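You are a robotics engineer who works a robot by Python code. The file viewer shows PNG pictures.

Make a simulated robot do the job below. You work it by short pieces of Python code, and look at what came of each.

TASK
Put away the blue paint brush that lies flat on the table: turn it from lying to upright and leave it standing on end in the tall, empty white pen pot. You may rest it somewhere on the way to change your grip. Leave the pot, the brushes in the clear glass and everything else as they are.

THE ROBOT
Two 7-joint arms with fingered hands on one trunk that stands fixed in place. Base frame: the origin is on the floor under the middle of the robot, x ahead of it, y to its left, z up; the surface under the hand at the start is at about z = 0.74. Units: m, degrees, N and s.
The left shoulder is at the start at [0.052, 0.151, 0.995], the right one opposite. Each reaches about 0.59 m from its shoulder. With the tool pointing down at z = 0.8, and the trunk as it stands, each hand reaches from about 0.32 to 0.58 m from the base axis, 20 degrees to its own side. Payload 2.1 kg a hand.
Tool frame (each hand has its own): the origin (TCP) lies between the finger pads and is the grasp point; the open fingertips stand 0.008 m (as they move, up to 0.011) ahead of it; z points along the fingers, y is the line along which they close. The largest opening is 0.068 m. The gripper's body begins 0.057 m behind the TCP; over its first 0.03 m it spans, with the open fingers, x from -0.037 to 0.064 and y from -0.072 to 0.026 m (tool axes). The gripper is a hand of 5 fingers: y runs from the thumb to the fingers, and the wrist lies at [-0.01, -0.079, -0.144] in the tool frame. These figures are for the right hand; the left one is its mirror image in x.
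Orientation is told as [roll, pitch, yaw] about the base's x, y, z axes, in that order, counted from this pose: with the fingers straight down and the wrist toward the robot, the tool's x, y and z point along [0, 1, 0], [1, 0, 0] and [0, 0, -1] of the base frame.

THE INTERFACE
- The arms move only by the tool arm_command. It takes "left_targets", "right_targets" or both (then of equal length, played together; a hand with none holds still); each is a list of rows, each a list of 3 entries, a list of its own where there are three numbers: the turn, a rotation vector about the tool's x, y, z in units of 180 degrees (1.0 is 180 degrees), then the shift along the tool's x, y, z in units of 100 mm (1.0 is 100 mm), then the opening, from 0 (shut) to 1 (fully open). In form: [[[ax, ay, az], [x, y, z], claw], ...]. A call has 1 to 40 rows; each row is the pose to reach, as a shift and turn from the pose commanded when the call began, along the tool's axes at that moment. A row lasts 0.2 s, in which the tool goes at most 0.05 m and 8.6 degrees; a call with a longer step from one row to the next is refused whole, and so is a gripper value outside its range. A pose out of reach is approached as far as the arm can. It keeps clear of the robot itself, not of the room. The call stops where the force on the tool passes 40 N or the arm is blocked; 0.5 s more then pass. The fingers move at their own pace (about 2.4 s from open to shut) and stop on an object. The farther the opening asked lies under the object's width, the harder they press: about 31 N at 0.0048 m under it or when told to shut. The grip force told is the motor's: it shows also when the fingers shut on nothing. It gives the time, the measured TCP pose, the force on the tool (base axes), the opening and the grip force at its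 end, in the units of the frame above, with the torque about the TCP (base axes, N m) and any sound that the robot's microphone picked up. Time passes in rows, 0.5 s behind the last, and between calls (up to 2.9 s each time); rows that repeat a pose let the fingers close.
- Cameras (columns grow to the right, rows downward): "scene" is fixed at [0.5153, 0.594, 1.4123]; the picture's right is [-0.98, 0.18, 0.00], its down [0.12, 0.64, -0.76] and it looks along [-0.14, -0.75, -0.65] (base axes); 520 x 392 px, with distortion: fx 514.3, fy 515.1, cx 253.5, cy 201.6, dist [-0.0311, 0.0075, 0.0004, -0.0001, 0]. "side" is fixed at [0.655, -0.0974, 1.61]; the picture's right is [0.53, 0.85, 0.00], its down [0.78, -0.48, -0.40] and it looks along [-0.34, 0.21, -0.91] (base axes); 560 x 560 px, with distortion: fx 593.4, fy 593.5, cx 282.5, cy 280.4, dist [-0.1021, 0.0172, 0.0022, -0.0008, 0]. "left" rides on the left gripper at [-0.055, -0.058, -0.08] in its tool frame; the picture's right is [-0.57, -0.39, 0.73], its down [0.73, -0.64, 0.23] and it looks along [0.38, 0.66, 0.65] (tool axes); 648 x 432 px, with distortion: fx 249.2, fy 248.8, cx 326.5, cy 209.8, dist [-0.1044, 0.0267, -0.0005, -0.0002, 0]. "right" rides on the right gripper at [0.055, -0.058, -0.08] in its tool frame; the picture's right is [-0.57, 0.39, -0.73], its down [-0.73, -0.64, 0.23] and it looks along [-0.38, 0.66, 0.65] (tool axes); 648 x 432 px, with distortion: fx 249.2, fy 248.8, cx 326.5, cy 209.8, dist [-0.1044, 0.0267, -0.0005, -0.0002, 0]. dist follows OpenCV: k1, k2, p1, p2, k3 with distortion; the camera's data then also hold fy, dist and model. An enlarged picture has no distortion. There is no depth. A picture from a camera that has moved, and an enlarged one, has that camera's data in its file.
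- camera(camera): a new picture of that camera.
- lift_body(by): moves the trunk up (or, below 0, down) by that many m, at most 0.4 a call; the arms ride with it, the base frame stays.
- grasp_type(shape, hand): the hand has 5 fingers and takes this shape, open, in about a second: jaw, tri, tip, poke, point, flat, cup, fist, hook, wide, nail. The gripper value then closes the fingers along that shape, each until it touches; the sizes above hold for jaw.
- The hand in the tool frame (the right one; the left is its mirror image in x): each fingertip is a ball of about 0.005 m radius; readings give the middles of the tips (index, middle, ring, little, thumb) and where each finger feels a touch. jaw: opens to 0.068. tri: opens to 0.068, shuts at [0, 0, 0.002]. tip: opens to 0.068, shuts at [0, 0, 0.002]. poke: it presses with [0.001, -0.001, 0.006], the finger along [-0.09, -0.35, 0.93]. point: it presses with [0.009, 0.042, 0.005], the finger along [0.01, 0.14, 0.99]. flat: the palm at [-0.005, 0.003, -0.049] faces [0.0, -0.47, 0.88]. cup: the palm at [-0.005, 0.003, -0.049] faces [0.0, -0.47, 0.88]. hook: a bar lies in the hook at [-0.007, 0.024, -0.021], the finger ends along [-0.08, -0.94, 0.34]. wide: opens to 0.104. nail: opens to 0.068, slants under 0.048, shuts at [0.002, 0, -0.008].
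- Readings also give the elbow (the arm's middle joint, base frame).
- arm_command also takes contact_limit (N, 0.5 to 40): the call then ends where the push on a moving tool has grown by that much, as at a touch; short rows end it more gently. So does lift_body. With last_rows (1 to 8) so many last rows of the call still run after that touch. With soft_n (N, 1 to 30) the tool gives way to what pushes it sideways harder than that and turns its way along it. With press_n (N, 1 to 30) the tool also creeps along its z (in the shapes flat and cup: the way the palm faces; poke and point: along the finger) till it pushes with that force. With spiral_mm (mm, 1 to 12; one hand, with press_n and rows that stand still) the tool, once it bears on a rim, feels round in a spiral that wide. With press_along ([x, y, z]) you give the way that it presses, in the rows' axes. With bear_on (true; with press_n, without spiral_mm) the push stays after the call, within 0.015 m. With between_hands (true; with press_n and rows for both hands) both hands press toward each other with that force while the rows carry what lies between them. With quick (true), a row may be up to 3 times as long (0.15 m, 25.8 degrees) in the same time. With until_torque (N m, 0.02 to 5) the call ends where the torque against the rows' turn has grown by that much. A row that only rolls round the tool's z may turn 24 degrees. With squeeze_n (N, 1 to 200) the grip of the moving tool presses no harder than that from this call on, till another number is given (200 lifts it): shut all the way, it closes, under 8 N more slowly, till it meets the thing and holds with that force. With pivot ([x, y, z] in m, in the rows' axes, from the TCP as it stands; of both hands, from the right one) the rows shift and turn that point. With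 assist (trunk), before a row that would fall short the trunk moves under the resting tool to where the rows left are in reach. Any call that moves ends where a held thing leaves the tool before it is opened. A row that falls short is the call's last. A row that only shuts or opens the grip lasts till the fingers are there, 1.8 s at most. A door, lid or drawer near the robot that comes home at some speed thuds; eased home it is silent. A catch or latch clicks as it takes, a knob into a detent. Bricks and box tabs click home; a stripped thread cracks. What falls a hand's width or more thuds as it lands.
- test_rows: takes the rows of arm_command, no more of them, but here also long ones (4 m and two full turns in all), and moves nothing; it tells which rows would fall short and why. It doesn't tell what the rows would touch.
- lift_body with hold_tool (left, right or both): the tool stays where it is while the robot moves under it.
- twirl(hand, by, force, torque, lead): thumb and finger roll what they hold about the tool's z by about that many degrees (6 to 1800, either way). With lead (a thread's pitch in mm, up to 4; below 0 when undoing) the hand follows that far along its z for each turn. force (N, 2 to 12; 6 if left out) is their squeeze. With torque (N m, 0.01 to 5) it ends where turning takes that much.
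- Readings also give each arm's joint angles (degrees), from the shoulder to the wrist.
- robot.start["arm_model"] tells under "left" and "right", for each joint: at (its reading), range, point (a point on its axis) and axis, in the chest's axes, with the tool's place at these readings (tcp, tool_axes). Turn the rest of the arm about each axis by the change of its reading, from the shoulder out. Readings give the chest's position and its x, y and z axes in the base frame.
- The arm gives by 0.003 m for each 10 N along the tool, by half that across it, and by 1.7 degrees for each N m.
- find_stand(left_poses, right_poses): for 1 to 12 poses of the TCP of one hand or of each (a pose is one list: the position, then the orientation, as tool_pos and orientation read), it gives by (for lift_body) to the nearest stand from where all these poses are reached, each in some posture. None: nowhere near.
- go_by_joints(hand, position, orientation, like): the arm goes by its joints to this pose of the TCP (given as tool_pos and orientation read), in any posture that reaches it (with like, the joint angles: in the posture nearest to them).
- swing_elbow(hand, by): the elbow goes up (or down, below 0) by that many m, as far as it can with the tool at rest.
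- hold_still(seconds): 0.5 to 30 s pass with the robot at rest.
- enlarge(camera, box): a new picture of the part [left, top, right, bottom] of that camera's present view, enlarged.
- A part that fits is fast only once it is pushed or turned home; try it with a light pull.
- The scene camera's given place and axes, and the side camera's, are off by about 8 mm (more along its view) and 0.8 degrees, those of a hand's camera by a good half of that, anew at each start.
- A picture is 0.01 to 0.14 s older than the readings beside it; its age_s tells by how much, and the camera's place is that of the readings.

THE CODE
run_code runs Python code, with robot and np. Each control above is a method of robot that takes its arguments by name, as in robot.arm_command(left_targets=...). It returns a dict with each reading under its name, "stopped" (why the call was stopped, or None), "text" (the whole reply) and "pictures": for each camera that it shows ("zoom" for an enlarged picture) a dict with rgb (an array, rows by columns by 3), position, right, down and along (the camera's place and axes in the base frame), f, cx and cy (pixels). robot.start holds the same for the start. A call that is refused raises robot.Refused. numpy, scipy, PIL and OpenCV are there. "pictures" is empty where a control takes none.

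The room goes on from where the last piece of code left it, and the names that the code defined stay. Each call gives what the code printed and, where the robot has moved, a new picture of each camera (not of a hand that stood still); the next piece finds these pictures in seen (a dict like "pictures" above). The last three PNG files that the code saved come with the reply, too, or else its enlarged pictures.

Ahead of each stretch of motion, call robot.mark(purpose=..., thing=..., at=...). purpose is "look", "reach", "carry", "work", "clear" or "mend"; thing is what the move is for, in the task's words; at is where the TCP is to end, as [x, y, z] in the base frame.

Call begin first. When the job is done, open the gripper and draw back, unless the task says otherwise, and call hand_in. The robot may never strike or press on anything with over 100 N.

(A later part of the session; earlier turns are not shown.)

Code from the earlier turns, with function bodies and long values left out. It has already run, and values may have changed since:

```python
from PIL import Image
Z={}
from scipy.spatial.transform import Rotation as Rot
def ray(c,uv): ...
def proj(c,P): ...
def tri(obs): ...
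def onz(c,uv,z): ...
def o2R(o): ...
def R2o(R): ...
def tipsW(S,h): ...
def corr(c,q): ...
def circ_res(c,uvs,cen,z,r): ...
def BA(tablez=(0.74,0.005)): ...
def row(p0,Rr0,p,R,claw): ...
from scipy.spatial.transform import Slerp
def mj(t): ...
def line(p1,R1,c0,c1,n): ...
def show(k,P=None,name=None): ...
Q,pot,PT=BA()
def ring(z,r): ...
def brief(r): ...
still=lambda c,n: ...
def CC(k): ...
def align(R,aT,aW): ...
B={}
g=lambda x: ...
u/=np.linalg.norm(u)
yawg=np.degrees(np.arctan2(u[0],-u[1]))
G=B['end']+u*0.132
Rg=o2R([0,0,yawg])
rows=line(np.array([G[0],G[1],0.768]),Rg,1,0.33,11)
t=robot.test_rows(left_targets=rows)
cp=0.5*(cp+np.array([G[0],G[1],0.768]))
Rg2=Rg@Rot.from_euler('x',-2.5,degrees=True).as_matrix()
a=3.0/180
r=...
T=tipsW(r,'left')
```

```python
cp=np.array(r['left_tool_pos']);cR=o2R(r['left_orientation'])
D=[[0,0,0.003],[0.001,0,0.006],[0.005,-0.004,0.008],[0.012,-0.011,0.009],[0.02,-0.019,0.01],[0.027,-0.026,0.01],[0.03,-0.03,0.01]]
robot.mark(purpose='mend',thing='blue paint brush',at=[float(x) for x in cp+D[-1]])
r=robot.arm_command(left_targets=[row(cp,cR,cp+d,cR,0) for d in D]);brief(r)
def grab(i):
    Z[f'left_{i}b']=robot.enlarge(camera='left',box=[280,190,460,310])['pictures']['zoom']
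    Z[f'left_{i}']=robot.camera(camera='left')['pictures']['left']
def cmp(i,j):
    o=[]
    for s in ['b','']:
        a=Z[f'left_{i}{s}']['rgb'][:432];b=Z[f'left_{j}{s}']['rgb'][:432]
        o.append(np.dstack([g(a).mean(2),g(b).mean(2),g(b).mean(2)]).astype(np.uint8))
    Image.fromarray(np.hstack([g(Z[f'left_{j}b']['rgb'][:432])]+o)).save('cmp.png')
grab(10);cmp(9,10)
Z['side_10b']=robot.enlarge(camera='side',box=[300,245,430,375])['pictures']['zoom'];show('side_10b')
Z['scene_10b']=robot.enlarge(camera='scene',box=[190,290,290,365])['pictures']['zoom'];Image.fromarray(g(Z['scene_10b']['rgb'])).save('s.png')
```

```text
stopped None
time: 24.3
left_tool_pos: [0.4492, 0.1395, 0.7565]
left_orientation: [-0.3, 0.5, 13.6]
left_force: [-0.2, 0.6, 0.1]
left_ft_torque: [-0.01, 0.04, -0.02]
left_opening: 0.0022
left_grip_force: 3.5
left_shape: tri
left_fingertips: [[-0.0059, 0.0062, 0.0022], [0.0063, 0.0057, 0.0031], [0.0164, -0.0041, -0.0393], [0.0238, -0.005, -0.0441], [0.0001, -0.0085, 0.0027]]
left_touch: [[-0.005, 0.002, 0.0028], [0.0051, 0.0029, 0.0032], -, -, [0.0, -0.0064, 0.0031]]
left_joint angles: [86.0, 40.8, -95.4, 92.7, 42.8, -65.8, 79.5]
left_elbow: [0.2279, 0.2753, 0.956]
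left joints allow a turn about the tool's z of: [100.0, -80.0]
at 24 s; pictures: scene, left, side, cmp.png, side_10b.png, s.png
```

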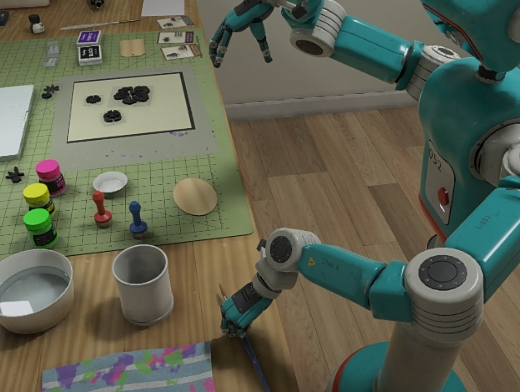

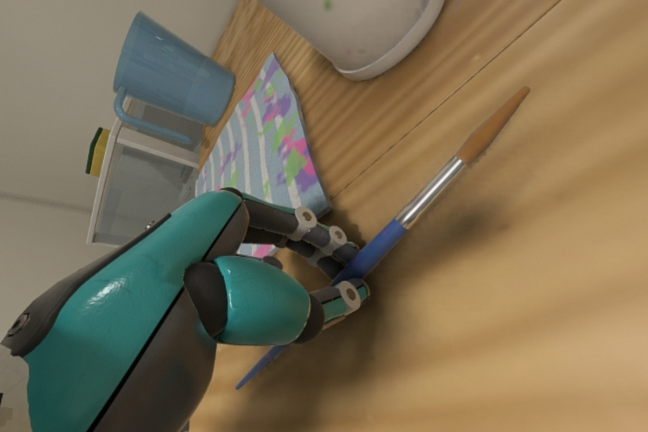

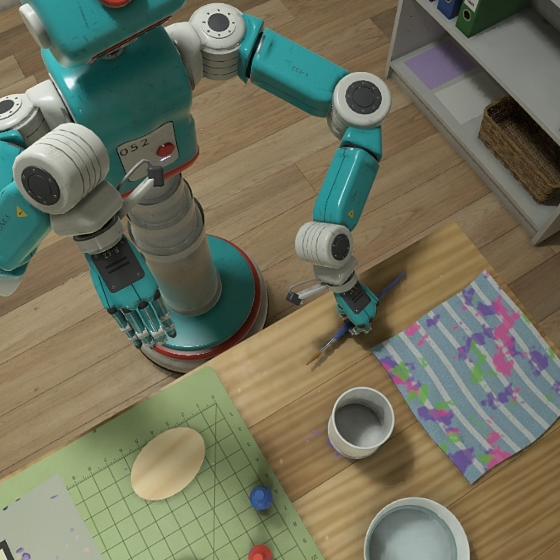

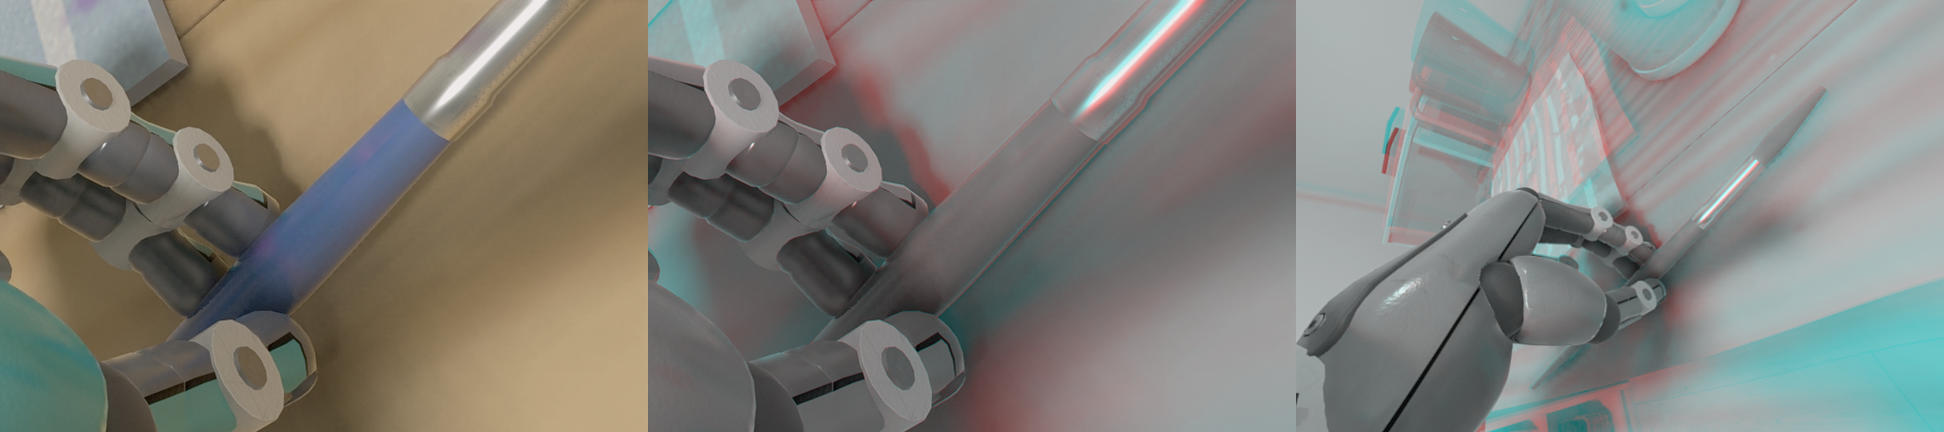

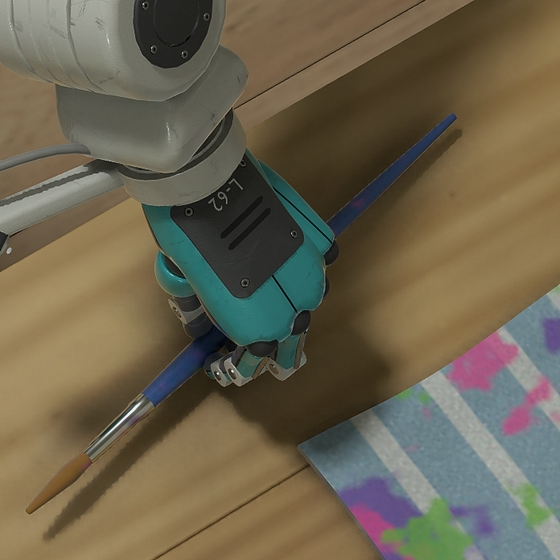

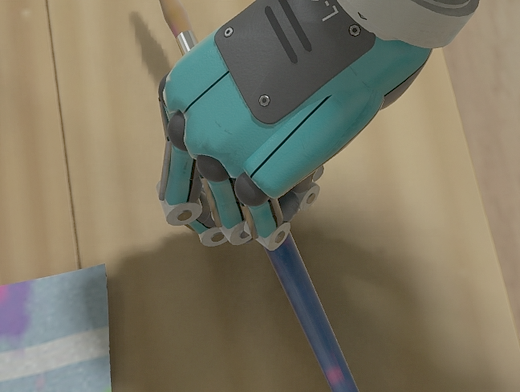

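```python
r=robot.hold_still(seconds=3);brief(r)
grab(11);cmp(10,11)
```

```text
stopped None
time: 27.3
left_tool_pos: [0.4491, 0.1398, 0.7565]
left_orientation: [-0.3, 0.4, 13.6]
left_force: [0.2, 0.2, -0.7]
left_mean force: [0.09, 0.09, 0.01]
left_ft_torque: [0.0, 0.0, 0.04]
left_opening: 0.0016
left_grip_force: 3.4
left_shape: tri
left_fingertips: [[-0.0057, 0.0047, 0.0021], [0.0063, 0.0057, 0.0031], [0.0165, -0.0031, -0.0412], [0.0239, -0.0041, -0.0448], [0.0004, -0.0094, 0.0036]]
left_touch: [[-0.0061, 0.0034, 0.0025], [0.0062, 0.0018, 0.0042], -, -, [-0.0005, -0.0058, 0.0028]]
left_joint angles: [86.0, 40.8, -95.5, 92.8, 42.7, -65.8, 79.6]
left_elbow: [0.2279, 0.2753, 0.956]
at 27 s; pictures: scene, side, cmp.png
```

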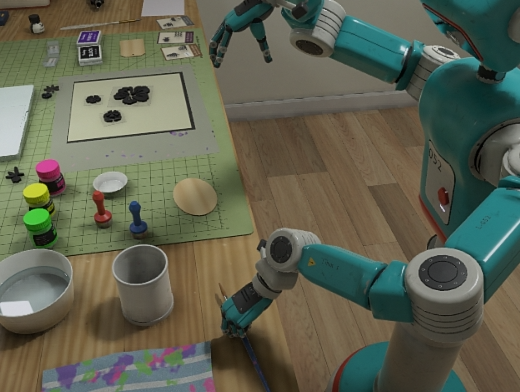

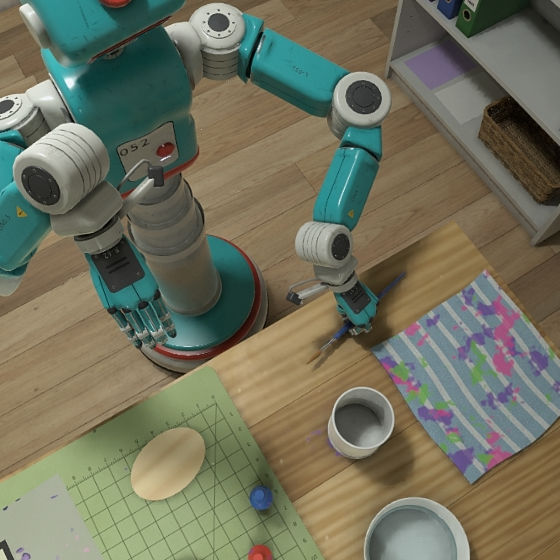

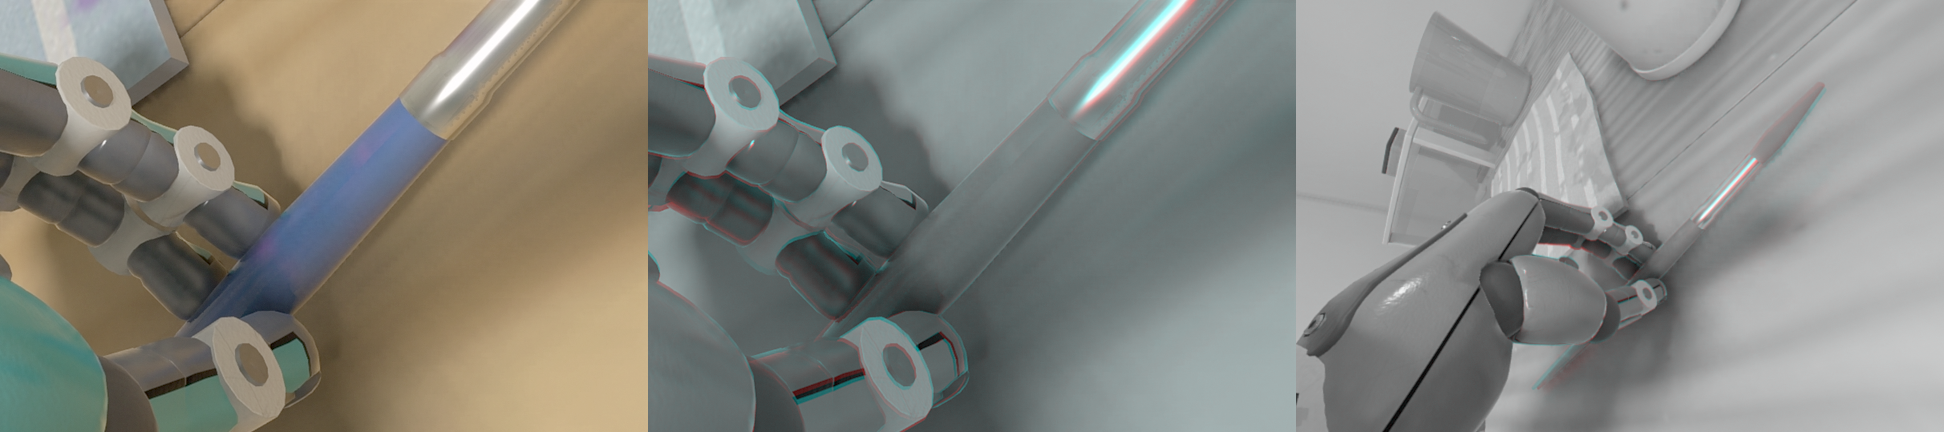

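```python
cp=np.array(r['left_tool_pos']);cR=o2R(r['left_orientation'])
e,res=tri([(CC('side_10b'),(455,116)),(CC('left_10'),(236,388))]);print(e,res)
tp,res=tri([(CC('side_10b'),(27,512)),(CC('left_10'),(528,88))]);print(tp,res,np.linalg.norm(tp-e))
eT=cR.T@(e-cp);tT=cR.T@(tp-cp);print(eT,tT)
pm=np.array([0.49,0.085,0.925]);Rm=o2R([-85,0,10])
n=16;sl=Slerp([0,1],Rot.from_matrix([cR,Rm]));rows=[];low=1
for t in np.arange(1,n+1)/n:
    s=mj(t);R=sl(s).as_matrix();p=cp+(pm-cp)*s
    fz0=(cp+cR@eT)[2];fz1=(pm+Rm@eT)[2]
    p[2]=fz0+(fz1-fz0)*(0.5*s+0.5*mj(min(1,2*t)))-(R@eT)[2]
    rows.append(row(cp,cR,p,R,0));print(p,p+R@eT,p+R@tT);low=min(low,(p+R@eT)[2])
t=robot.test_rows(left_targets=rows);print(t['text'],low)
if 'every row' in t['text'] and abs(np.linalg.norm(tp-e)-0.225)<0.006 and low>0.744:
    robot.mark(purpose='carry',thing='blue paint brush',at=[float(x) for x in pm])
    r=robot.arm_command(left_targets=rows);brief(r)
    grab(12);cmp(11,12)
```

```text
[0.4187 0.2679 0.7487] [array([ 0.1, -0. , -0. ]), array([-0.1,  0. ,  0. ])]
[0.4655 0.0485 0.7567] [array([0.2, 0.3, 0. ]), array([-0.2, -0.3, -0. ])] 0.22448502746085316
[0.1317 0.0006 0.0071] [-0.0926 -0.0055  0.0004]
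[0.4496 0.1392 0.7599] [0.4192 0.2672 0.7499] [0.4659 0.0479 0.7616]
[0.4509 0.1374 0.7693] [0.4208 0.2649 0.7531] [0.467  0.0463 0.7753]
[0.4529 0.1347 0.7834] [0.4235 0.2608 0.7578] [0.4687 0.0443 0.7962]
[0.4555 0.1312 0.801 ] [0.4271 0.2544 0.7633] [0.4707 0.0423 0.8224]
[0.4586 0.1271 0.8207] [0.4316 0.2455 0.7691] [0.4729 0.041  0.852 ]
[0.462  0.1225 0.8408] [0.4371 0.2337 0.7745] [0.4751 0.0408 0.8827]
[0.4657 0.1175 0.8599] [0.4433 0.2192 0.779 ] [0.4771 0.0419 0.9125]
[0.4696 0.1124 0.8765] [0.45   0.2024 0.782 ] [0.479  0.0446 0.939 ]
[0.4734 0.1073 0.8903] [0.4571 0.1838 0.7841] [0.4806 0.0485 0.9617]
[0.4771 0.1023 0.9018] [0.4641 0.1644 0.7861] [0.482  0.0533 0.9804]
[0.4805 0.0977 0.9107] [0.4709 0.1452 0.788 ] [0.4831 0.0586 0.9947]
[0.4836 0.0936 0.917 ] [0.477  0.1274 0.7897] [0.4841 0.0638 1.0049]
[0.4862 0.0901 0.9211] [0.4823 0.112  0.7911] [0.4849 0.0686 1.0113]
[0.4882 0.0874 0.9235] [0.4863 0.1    0.7922] [0.4855 0.0724 1.015 ]
[0.4895 0.0856 0.9247] [0.4889 0.0922 0.7929] [0.4859 0.0748 1.0167]
[0.49  0.085 0.925] [0.4898 0.0895 0.7932] [0.486  0.0757 1.0172]
every row is in reach
left fingertips at the last pose, as now bent (base frame): [[0.495, 0.082, 0.931], [0.495, 0.083, 0.919], [0.48, 0.126, 0.913], [0.478, 0.13, 0.906], [0.481, 0.08, 0.925]] 0.7499154703306697
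stopped None
time: 31.7
left_tool_pos: [0.4896, 0.0849, 0.9262]
left_orientation: [-84.6, 0.4, 9.9]
left_force: [-0.7, 0.3, 0.5]
left_ft_torque: [0.02, -0.02, 0.03]
left_opening: 0.0021
left_grip_force: 4.4
left_shape: tri
left_fingertips: [[-0.0057, 0.0047, 0.0021], [0.0055, 0.0047, 0.0022], [0.0165, -0.0031, -0.0412], [0.0239, -0.0041, -0.0448], [0.0011, -0.0108, 0.0025]]
left_touch: [[-0.006, 0.0032, 0.0033], [0.0059, 0.0014, 0.0025], -, -, [0.0011, -0.0058, 0.0027]]
left_joint angles: [65.2, 47.0, -55.1, 86.4, 113.0, -16.5, 41.5]
left_elbow: [0.1996, 0.2995, 0.918]
left joints allow a turn about the tool's z of: [70.0, -90.0]
at 32 s; pictures: scene, left, side, cmp.png
```

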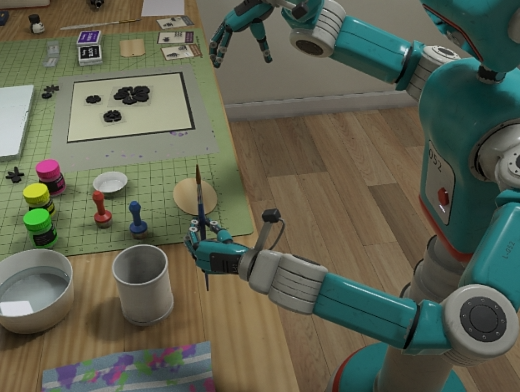

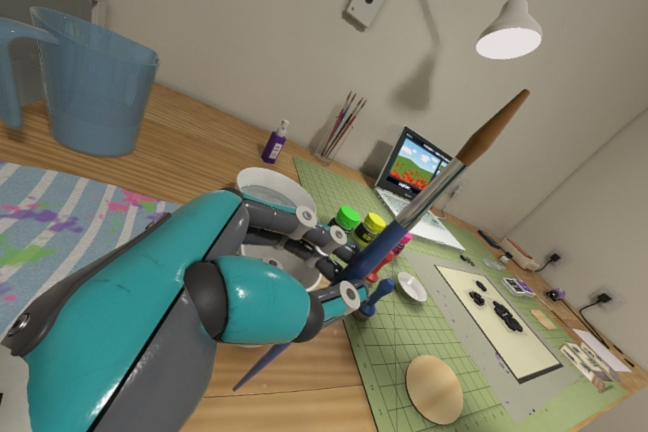

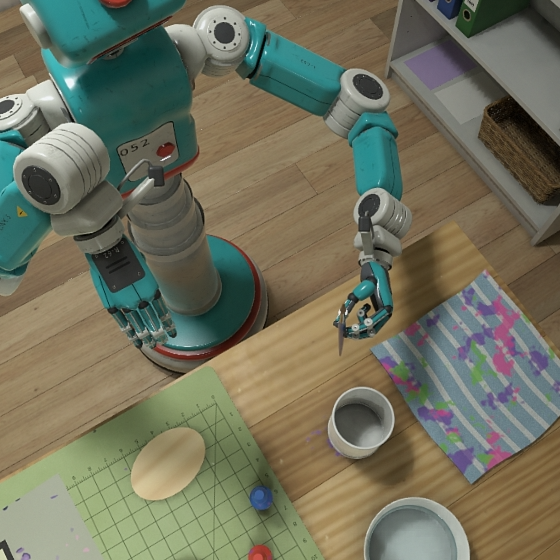

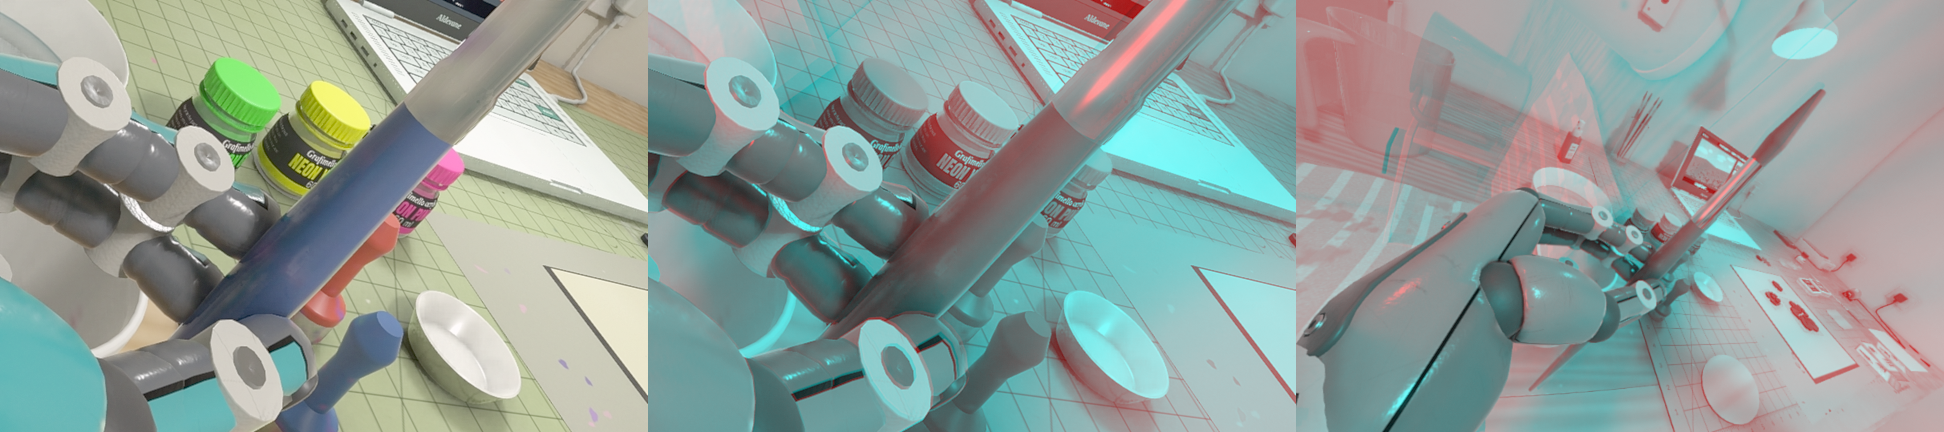

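```python
cp=np.array(r['left_tool_pos']);cR=o2R(r['left_orientation'])
Z['scene_12']=seen['scene'];Z['side_12']=seen['side']
e,res=tri([(CC('scene_12'),(207.5,290)),(CC('left_12'),(234,390))]);print(e,res)
tp,res=tri([(CC('scene_12'),(197,166)),(CC('side_12'),(340,356)),(CC('left_12'),(528,91))]);print(tp,res,np.linalg.norm(tp-e))
print(cR.T@(e-cp),cR.T@(tp-cp))
if abs(np.linalg.norm(tp-e)-0.225)<0.005: eT=cR.T@(e-cp);tT=cR.T@(tp-cp)
aT=(tT-eT)/np.linalg.norm(tT-eT)
Ru=align(o2R([-90,0,42]),aT,np.array([0,-np.sin(np.radians(3)),np.cos(np.radians(3))]))
pu=np.array([pot[0],pot[1],pot[2]+0.02])-Ru@eT;print(pu,R2o(Ru))
n=12;sl=Slerp([0,1],Rot.from_matrix([cR,Ru]));rows=[];ok=True
for t in np.arange(1,n+1)/n:
    p=cp.copy();p[2]+=(pu[2]-cp[2])*mj(min(1,t/0.6));p[:2]+=(pu-cp)[:2]*mj(max(0,(t-0.2)/0.8))
    R=sl(mj(t)).as_matrix();rows.append(row(cp,cR,p,R,0));f=p+R@eT
    d=np.hypot(max(0,np.linalg.norm(f[:2]-pot[:2])-pot[3]),max(0,f[2]-pot[2]));print(f,round(d,4));ok&=d>0.015
t=robot.test_rows(left_targets=rows);print(t['text'])
if 'every row' in t['text'] and ok:
    robot.mark(purpose='carry',thing='blue paint brush',at=[float(x) for x in pu])
    r=robot.arm_command(left_targets=rows);brief(r)
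    grab(13);cmp(12,13)
    cp=np.array(r['left_tool_pos']);cR=o2R(r['left_orientation'])
    Z['scene_13b']=robot.enlarge(camera='scene',box=[10,110,280,314])['pictures']['zoom']
    Z['right_13b']=robot.enlarge(camera='right',box=[110,0,350,160])['pictures']['zoom']
    for k in ['scene_13b','right_13b']: show(k,[cp+cR@eT,cp+cR@tT,pot[:3]])
```

```text
[0.4882 0.0907 0.7963] [array([ 0.9, -0.6,  0.5]), array([-0.9,  0.6, -0.5])]
[0.5074 0.0504 1.0113] [array([20.7, -6.8,  7.9]), array([-24. ,   9.6,   7.1]), array([  3.3,  -2.8, -15. ])] 0.21954580861741566
[0.1299 0.0005 0.0063] [-0.0883  0.011   0.0289]
[0.5824 0.0572 0.9883] [-86.0572  -0.44    42.1062]
[0.4884 0.09   0.7976] 0.0579
[0.4884 0.0899 0.8061] 0.0578
[0.4895 0.0893 0.8177] 0.0566
[0.4954 0.0873 0.8305] 0.0504
[0.5054 0.084  0.8426] 0.0404
[0.5181 0.0799 0.8518] 0.0307
[0.5324 0.0754 0.8562] 0.023
[0.547  0.0708 0.8564] 0.02
[0.5605 0.0665 0.8564] 0.02
[0.5718 0.063  0.8564] 0.02
[0.5795 0.0606 0.8564] 0.02
[0.5823 0.0597 0.8564] 0.02
every row is in reach
left fingertips at the last pose, as now bent (base frame): [[0.588, 0.058, 0.994], [0.587, 0.059, 0.982], [0.552, 0.086, 0.975], [0.548, 0.089, 0.967], [0.577, 0.048, 0.987]]
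stopped None
time: 35.6
left_tool_pos: [0.5824, 0.0556, 0.9893]
left_orientation: [-86.2, -0.5, 42.0]
left_force: [0.1, -0.3, 0.1]
left_ft_torque: [0.03, -0.03, 0.01]
left_opening: 0.0023
left_grip_force: 4.1
left_shape: tri
left_fingertips: [[-0.005, 0.0062, 0.0031], [0.0055, 0.0047, 0.0022], [0.0165, -0.0031, -0.0412], [0.0239, -0.0041, -0.0448], [-0.0003, -0.0087, 0.0027]]
left_touch: [[-0.0047, 0.0027, 0.0031], [0.0058, 0.002, 0.0034], -, -, [0.0003, -0.0064, 0.0032]]
left_joint angles: [68.9, 12.5, -31.7, 71.2, 8.2, -36.2, 113.7]
left_elbow: [0.2489, 0.1829, 0.9071]
left joints allow a turn about the tool's z of: [70.0, -70.0]
scene_13b [[247.1, 275.1], [197.6, 12.1], [251.3, 295.5]]
right_13b [[241.3, 245.2], [544.0, -157.6], [224.9, 264.2]]
at 36 s; pictures: scene, left, side, cmp.png, scene_13b.png, right_13b.png
```

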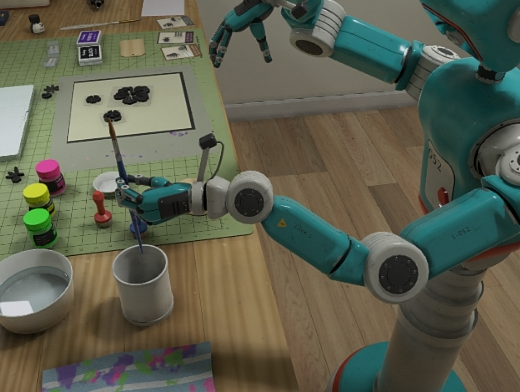

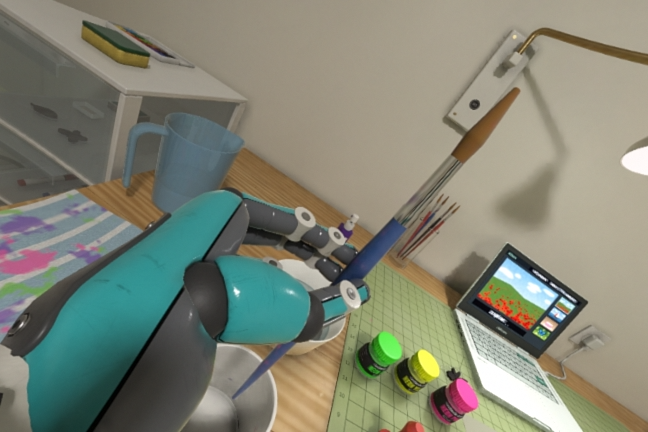

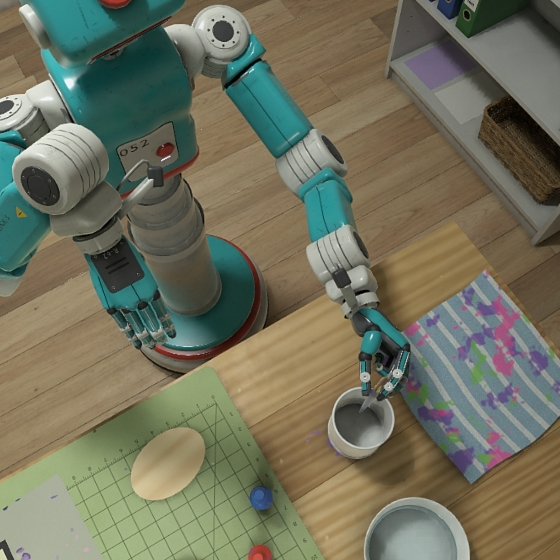

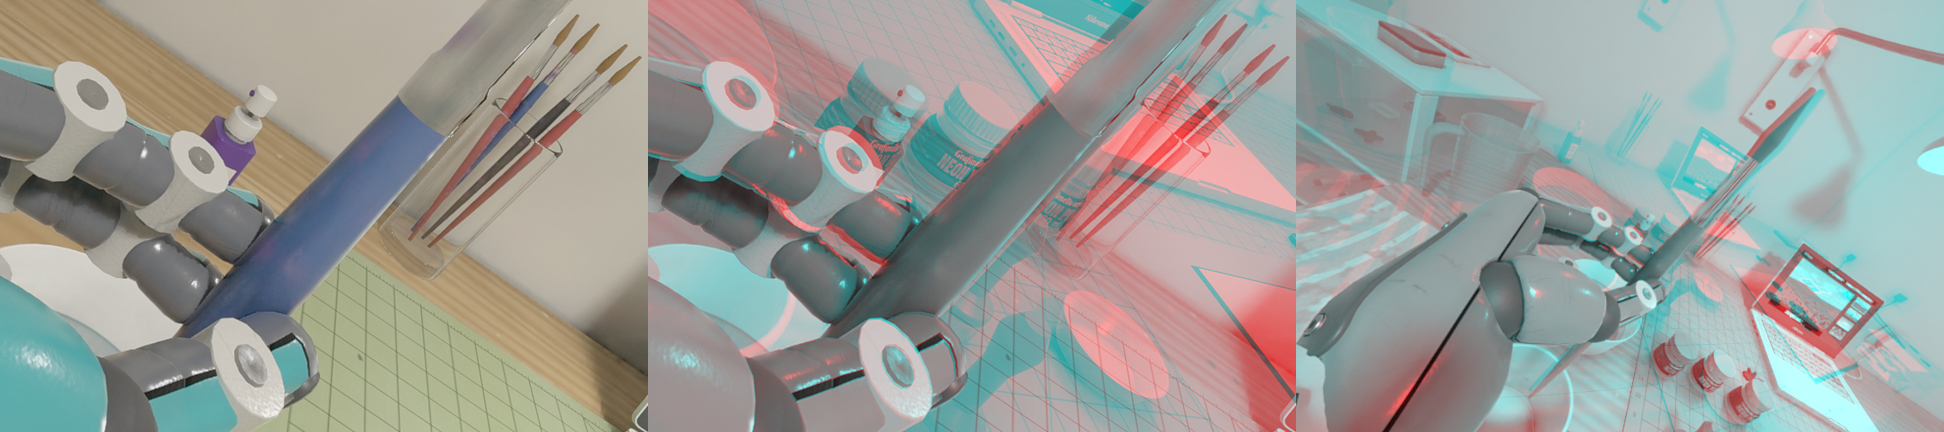

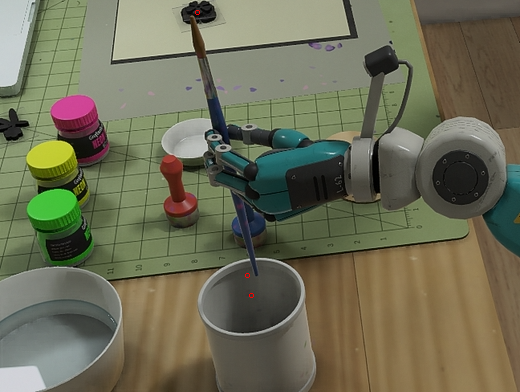

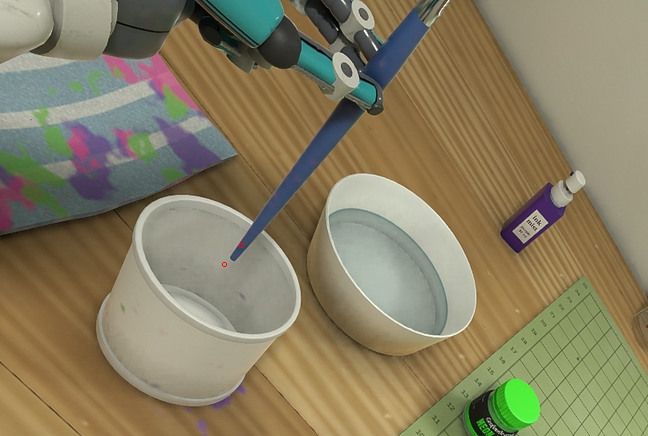

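```python
e,res=tri([(CC('scene_13b'),(256,275)),(CC('right_13b'),(233,260)),(CC('left_13'),(233,398))]);print(e,res)
tp,res=tri([(CC('scene_13b'),(192,16)),(CC('left_13'),(518,89))]);print(tp,res,np.linalg.norm(tp-e))
eT=cR.T@(e-cp);tT=cR.T@(tp-cp);print(eT,tT)
aT=(tT-eT)/np.linalg.norm(tT-eT);print(cR@aT)
ld=np.array([0.2,-0.98,0]);ld/=np.linalg.norm(ld);ang=np.radians(16.5)
Rf=align(cR,aT,ld*np.sin(ang)+np.array([0,0,np.cos(ang)]))
ff=np.array([pot[0],pot[1],0.751])+ld*0.004
pf=ff-Rf@eT;print(pf,R2o(Rf))
hb=np.array([[0.038,y,z] for y,z in [(0.03,-0.02),(0.0,-0.02),(0.03,-0.05),(0,-0.05),(0.01,-0.085),(-0.02,-0.07),(-0.044,-0.085),(-0.07,-0.11)]])
H=pf+hb@Rf.T;print(np.c_[H,np.linalg.norm(H[:,:2]-pot[:2],axis=1),H[:,2]-pot[2]])
n=12;sl=Slerp([0,1],Rot.from_matrix([cR,Rf]));rows=[]
for t in np.arange(1,n+1)/n:
    s=mj(t);R=sl(s).as_matrix();f=e+(ff-e)*s;rows.append(row(cp,cR,f-R@eT,R,0))
    a=R@aT;print(f,np.linalg.norm((f+a*(pot[2]-f[2])/a[2])[:2]-pot[:2]).round(4))
print(robot.test_rows(left_targets=rows+[row(cp,cR,pf+[0,0,-0.012]+ld*0.008,Rf,0)])['text'])
```

```text
[0.5772 0.0548 0.853 ] [array([ 0.8,  0.1, -0. ]), array([ 1.2, -0.1,  0.9]), array([-1.9,  0. , -0.8])]
[0.5852 0.0475 1.0809] [array([-0.4, -0.6,  0.8]), array([ 0.4,  0.6, -0.8])] 0.2281812743722558
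[ 0.1361 -0.0056  0.0062] [-0.092  -0.0025  0.0018]
[ 0.0349 -0.0318  0.9989]
[0.5913 0.0228 0.8831] [-74.5132  -8.9731  40.5685]
[[0.5984 0.0676 0.8569 0.0179 0.0205]
 [0.5759 0.0484 0.8522 0.0131 0.0158]
 [0.5787 0.0888 0.8648 0.0293 0.0284]
 [0.5562 0.0695 0.8601 0.0279 0.0237]
 [0.5406 0.1006 0.8709 0.0584 0.0345]
 [0.528  0.0708 0.8623 0.0555 0.0259]
 [0.5001 0.0659 0.8625 0.0825 0.0261]
 [0.4641 0.0668 0.865  0.1184 0.0287]]
[0.5774 0.0548 0.851 ] 0.007
[0.5777 0.0549 0.8454] 0.0067
[0.5782 0.0549 0.8371] 0.0063
[0.5788 0.055  0.8266] 0.0065
[0.5795 0.0552 0.8146] 0.0076
[0.5802 0.0553 0.802 ] 0.0099
[0.5809 0.0554 0.7894] 0.0133
[0.5816 0.0555 0.7774] 0.0174
[0.5822 0.0557 0.7669] 0.0216
[0.5827 0.0557 0.7586] 0.0255
[0.583  0.0558 0.753 ] 0.0282
[0.5831 0.0558 0.751 ] 0.0293
every row is in reach
left fingertips at the last pose, as now bent (base frame): [[0.6, 0.016, 0.875], [0.598, 0.02, 0.864], [0.563, 0.048, 0.865], [0.559, 0.052, 0.858], [0.588, 0.008, 0.868]]
at 36 s; pictures: scene, side
```

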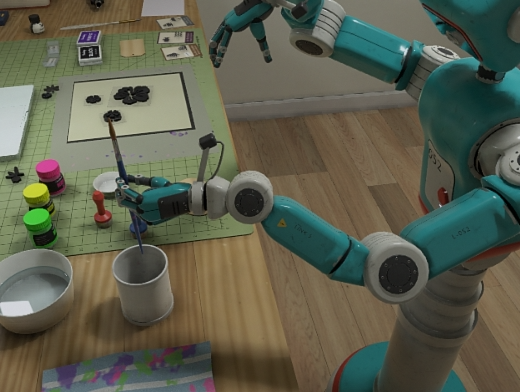

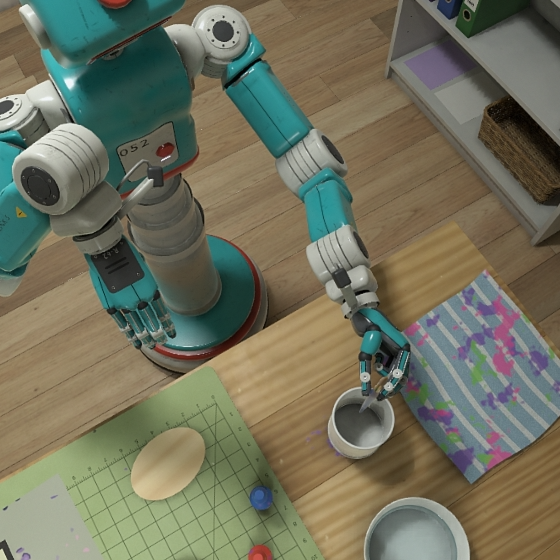

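```python
robot.mark(purpose='carry',thing='blue paint brush',at=[float(x) for x in pf])
r=robot.arm_command(left_targets=rows);brief(r)
grab(14)
cp=np.array(r['left_tool_pos']);cR=o2R(r['left_orientation'])
Z['left_14c']=robot.enlarge(camera='left',box=[150,272,390,432])['pictures']['zoom']
Z['side_14b']=robot.enlarge(camera='side',box=[280,360,410,490])['pictures']['zoom']
Z['right_14b']=robot.enlarge(camera='right',box=[110,20,350,180])['pictures']['zoom']
for k in ['left_14c','side_14b','right_14b']: show(k,[cp+cR@eT,cp+cR@tT,[pot[0],pot[1],0.744]])
```

```text
stopped None
time: 38.6
left_tool_pos: [0.5914, 0.0238, 0.8821]
left_orientation: [-74.7, -9.0, 40.6]
left_force: [0.5, 0.4, 0.2]
left_ft_torque: [0.02, -0.02, 0.02]
left_opening: 0.0023
left_grip_force: 4.1
left_shape: tri
left_fingertips: [[-0.0046, 0.0043, 0.0026], [0.0055, 0.0047, 0.0022], [0.0165, -0.0031, -0.0412], [0.0239, -0.0041, -0.0448], [0.0016, -0.0084, 0.0034]]
left_touch: [[-0.005, 0.0031, 0.0031], [0.0065, 0.0024, 0.0032], -, -, [0.001, -0.0059, 0.0034]]
left_joint angles: [63.1, 3.7, -34.4, 53.5, -11.7, -22.3, 114.6]
left_elbow: [0.2446, 0.1504, 0.8839]
left joints allow a turn about the tool's z of: [30.0, -60.0]
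left_14c [[226.2, 339.7], [950.0, -464.5], [210.4, 350.6]]
side_14b [[318.9, 300.7], [229.2, 329.1], [323.0, 295.5]]
right_14b [[183.2, 291.1], [459.2, 176.7], [174.9, 291.7]]
at 39 s; pictures: scene, left, side, left_14c.png, side_14b.png, right_14b.png
```

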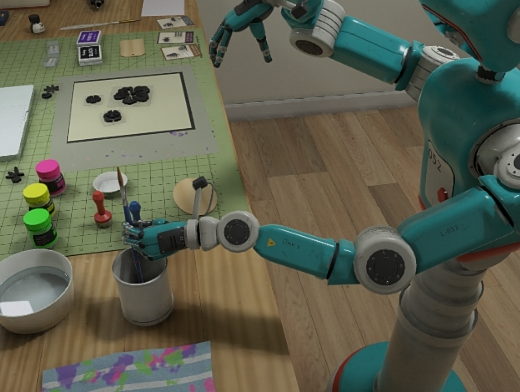

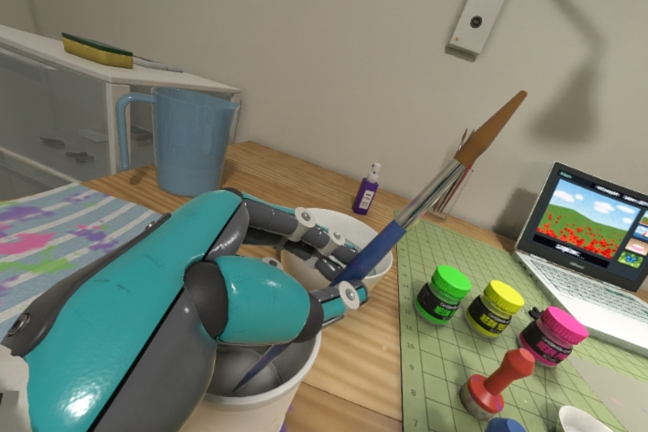

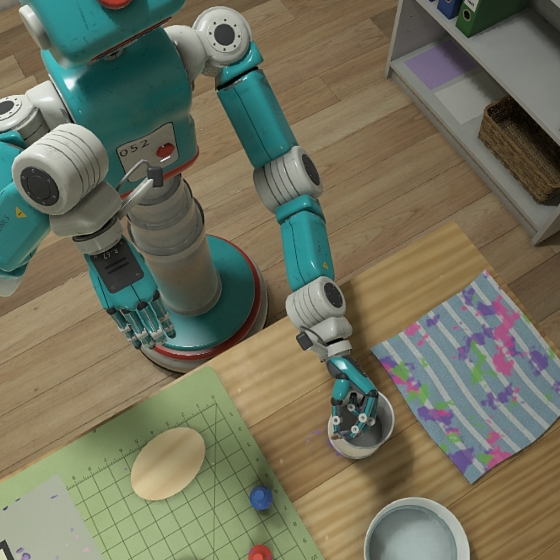

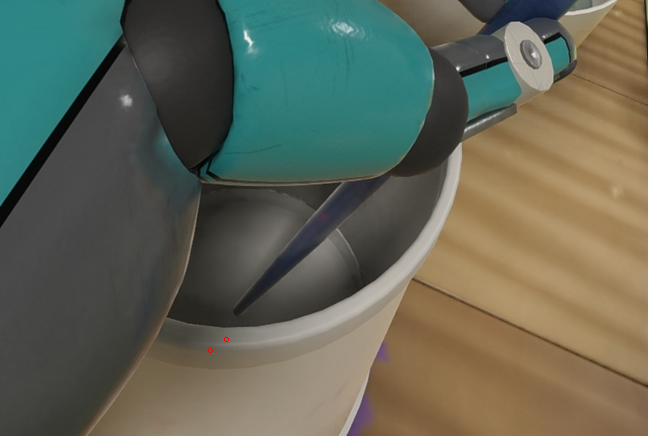

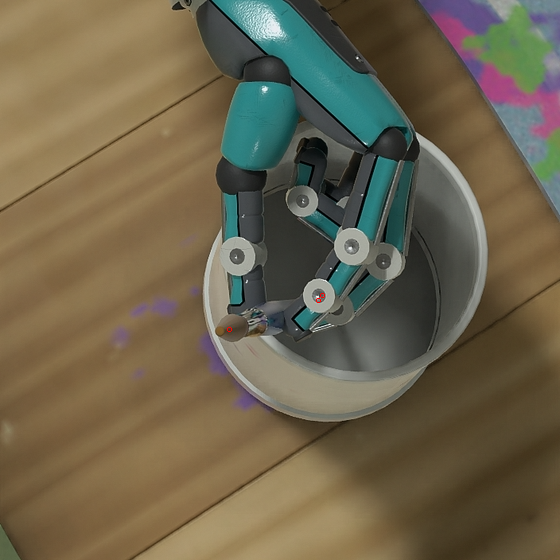

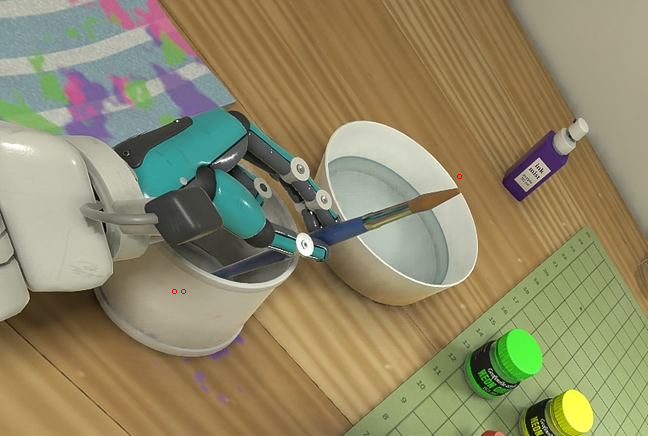

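```python
Z['scene_14b']=robot.enlarge(camera='scene',box=[30,155,260,329])['pictures']['zoom']
Z['scene_14']=seen['scene']
tp,res=tri([(CC('side_14b'),(220,333)),(CC('right_14b'),(460,192)),(CC('left_14'),(526,92)),(CC('scene_14'),(118,166))]);print(tp,res)
o,d=ray(CC('left_14c'),(235,314))
b=(o-tp)@d;s=-b+np.sqrt(b*b-((o-tp)@(o-tp)-0.225**2));e=o+s*d
a=(tp-e)/0.225;rimP=e+a*(pot[2]-e[2])/a[2]
print('foot',e,e[:2]-pot[:2],'lean',np.degrees(np.arccos(a[2])),'at rim',rimP[:2]-pot[:2],np.linalg.norm(rimP[:2]-pot[:2]))
print(cR.T@(e-cp),cR.T@(tp-cp))
Ln=np.array([e+a*s for s in np.linspace(0,0.225,10)])
for k in ['left_14c','scene_14b','right_14b']: show(k,np.vstack([Ln,ring(pot[2],0.0378)[::2]]))
```

```text
[ 0.5944 -0.0102  0.9672] [array([-1. , -1.4, -0.1]), array([0.7, 1.4, 1.2]), array([ 0.3,  0.1, -1.2]), array([ 0.1, -0. ,  0.1])]
foot [0.5882 0.0573 0.7527] [ 0.0059 -0.0024] lean 17.543540854048082 at rim [ 0.0083 -0.0288] 0.029934053039093984
[ 0.1335 -0.0011  0.008 ] [-0.0914 -0.0063  0.0038]
left_14c [[234.9, 314.1], [273.8, 274.5], [318.2, 229.4], [369.4, 177.4], [429.0, 116.8], [499.3, 45.3], [583.6, -40.3], [686.3, -144.8], [814.4, -275.0], [978.5, -441.8], [335.7, 12.3], [260.6, -3.2], [176.9, 9.3], [95.1, 55.0], [36.3, 136.7], [34.6, 241.7], [115.2, 327.1], [249.5, 342.8], [367.0, 286.7], [426.2, 199.6], [430.0, 116.6], [395.1, 52.8]]
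scene_14b [[257.1, 323.9], [251.4, 294.0], [245.6, 263.3], [239.7, 231.9], [233.5, 199.6], [227.3, 166.5], [220.8, 132.5], [214.2, 97.6], [207.4, 61.7], [200.4, 24.8], [190.9, 252.5], [198.2, 273.2], [219.9, 286.8], [250.2, 289.0], [280.1, 279.0], [300.9, 260.2], [307.3, 238.0], [298.4, 218.5], [277.0, 206.5], [248.9, 204.6], [220.6, 213.3], [199.4, 230.6]]
right_14b [[189.5, 285.0], [211.8, 277.0], [235.5, 268.4], [260.9, 259.3], [288.1, 249.4], [317.4, 238.9], [349.0, 227.5], [383.1, 215.2], [420.1, 201.8], [460.4, 187.3], [273.8, 192.3], [241.9, 164.0], [202.5, 146.6], [165.3, 146.1], [141.8, 164.9], [140.9, 198.7], [163.9, 236.6], [202.5, 266.1], [243.6, 279.0], [276.0, 273.8], [292.9, 253.8], [291.9, 224.5]]
at 39 s; pictures: left_14c.png, scene_14b.png, right_14b.png
```

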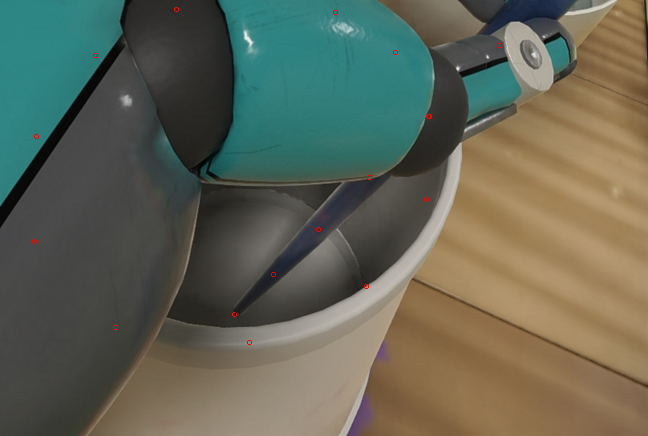

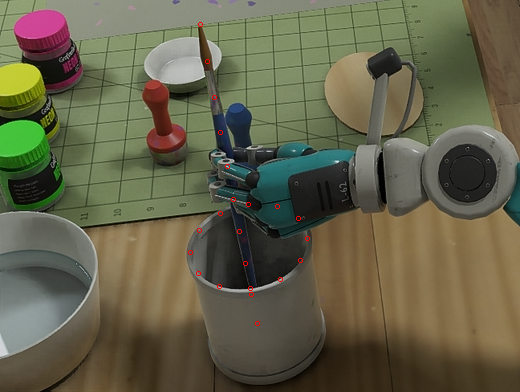

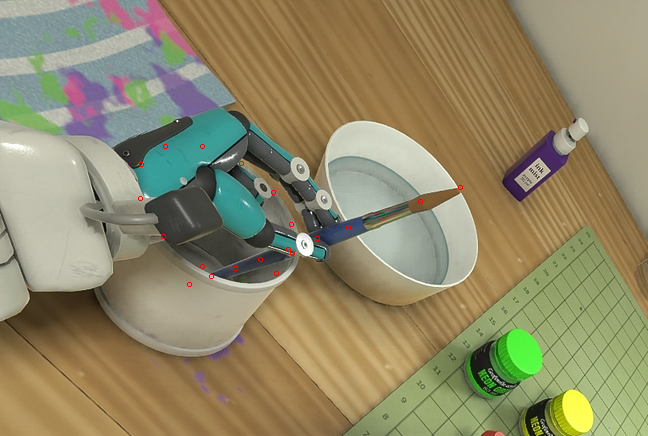

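```python
D=[[-0.0025,-0.0005,-0.0025],[-0.0045,-0.001,-0.0045],[-0.005,-0.001,-0.006],[-0.005,-0.001,-0.0072],[-0.005,-0.001,-0.0084],[-0.005,-0.001,-0.0095],[-0.005,-0.001,-0.0105]]
robot.mark(purpose='carry',thing='blue paint brush',at=[float(x) for x in cp+D[-1]])
r=robot.arm_command(left_targets=[row(cp,cR,cp+d,cR,0) for d in D],contact_limit=1.5);brief(r)
grab(15)
cp=np.array(r['left_tool_pos']);cR=o2R(r['left_orientation'])
Z['left_15c']=robot.enlarge(camera='left',box=[150,272,390,432])['pictures']['zoom']
Z['side_15b']=robot.enlarge(camera='side',box=[280,360,410,490])['pictures']['zoom']
Z['right_15b']=robot.enlarge(camera='right',box=[110,20,350,180])['pictures']['zoom']
for k in ['left_15c','side_15b','right_15b']: show(k)
```

```text
stopped None
time: 40.3
left_tool_pos: [0.5871, 0.023, 0.8728]
left_orientation: [-74.7, -9.0, 40.6]
left_force: [-0.3, -0.4, 0.6]
left_ft_torque: [0.01, 0.03, 0.02]
left_opening: 0.0023
left_grip_force: 3.9
left_shape: tri
left_fingertips: [[-0.0046, 0.0043, 0.0026], [0.0055, 0.0047, 0.0022], [0.0165, -0.0031, -0.0412], [0.0239, -0.0041, -0.0448], [0.0016, -0.0084, 0.0034]]
left_touch: [[-0.0056, 0.0029, 0.0028], [0.0063, 0.0012, 0.003], -, -, [0.0013, -0.0066, 0.0028]]
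left_joint angles: [60.4, 3.7, -33.2, 55.5, -13.9, -22.1, 115.0]
left_elbow: [0.2379, 0.15, 0.874]
left joints allow a turn about the tool's z of: [40.0, -70.0]
at 40 s; pictures: scene, left, side, left_15c.png, side_15b.png, right_15b.png
```

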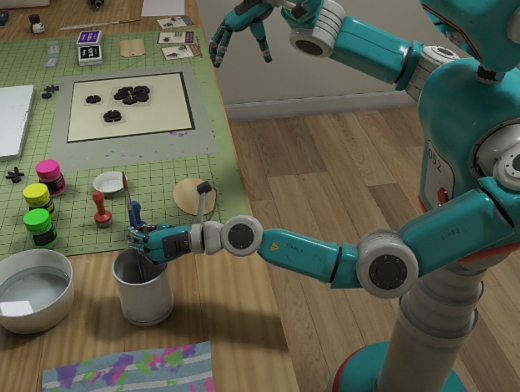

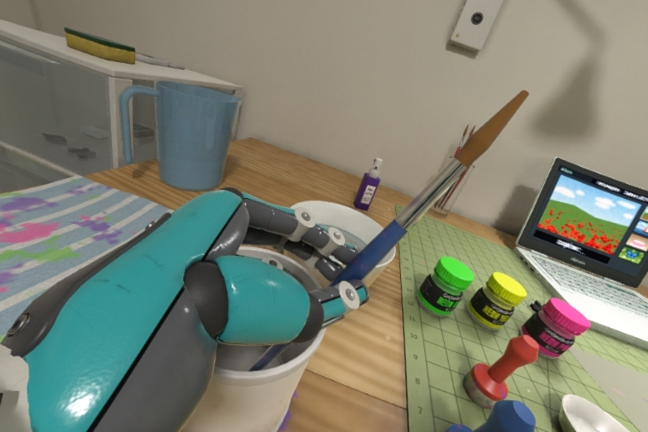

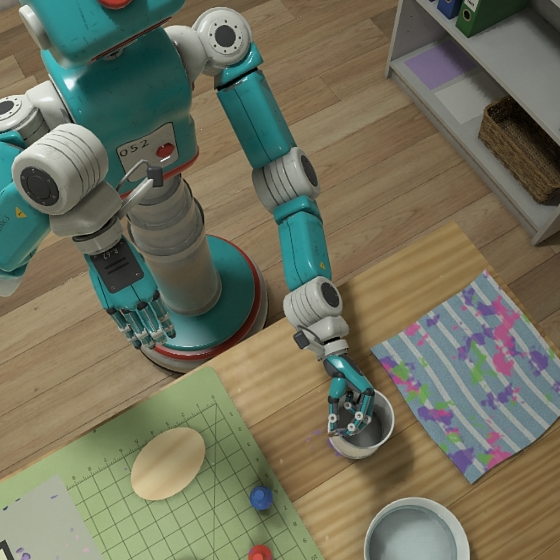

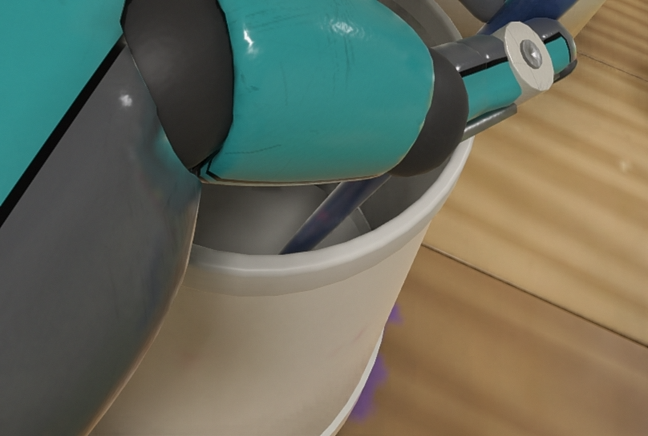

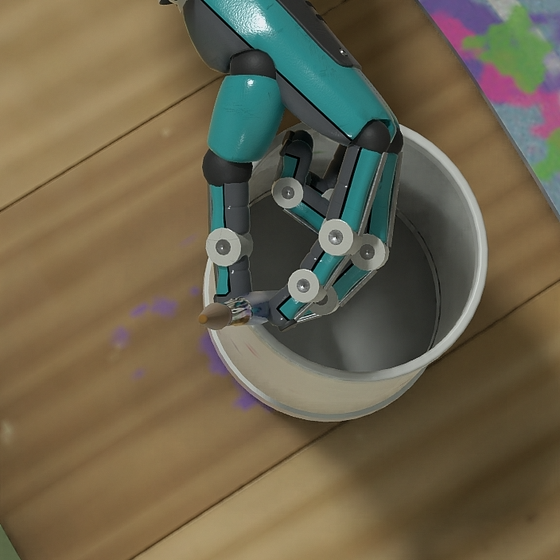

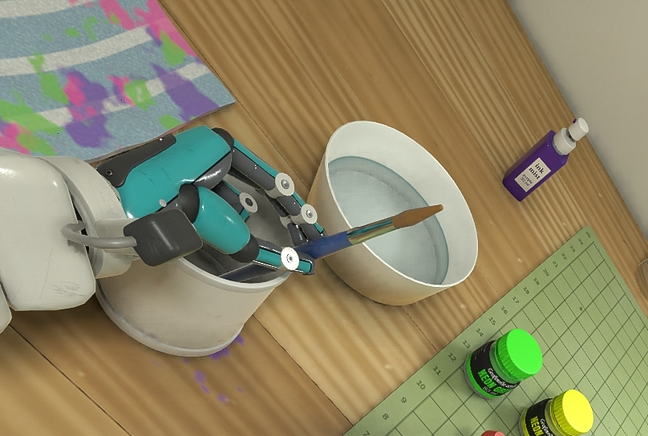

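```python
robot.mark(purpose='clear',thing='blue paint brush',at=[float(x) for x in cp])
r=robot.arm_command(left_targets=still(0.55,1));brief(r)
Z['side_16b']=robot.enlarge(camera='side',box=[280,360,410,490])['pictures']['zoom']
Z['right_16b']=robot.enlarge(camera='right',box=[110,20,350,180])['pictures']['zoom']
for k in ['side_16b','right_16b']: show(k)
```

```text
stopped None
time: 41.8
left_tool_pos: [0.5871, 0.0232, 0.8724]
left_orientation: [-74.6, -9.0, 40.6]
left_force: [-0.2, -0.5, -0.1]
left_mean force: [-0.05, 0.08, 0.43]
left_ft_torque: [-0.04, -0.02, 0.02]
left_opening: 0.0372
left_grip_force: 0.0
left_shape: tri
left_fingertips: [[-0.0064, 0.0229, 0.0027], [0.0048, 0.023, 0.0025], [0.0162, -0.0034, -0.0384], [0.0234, -0.0052, -0.042], [-0.0002, -0.0247, 0.0017]]
left_joint angles: [60.3, 3.7, -33.2, 55.5, -13.9, -22.1, 115.0]
left_elbow: [0.2379, 0.15, 0.874]
left joints allow a turn about the tool's z of: [40.0, -70.0]
at 42 s; pictures: scene, left, side, side_16b.png, right_16b.png
```

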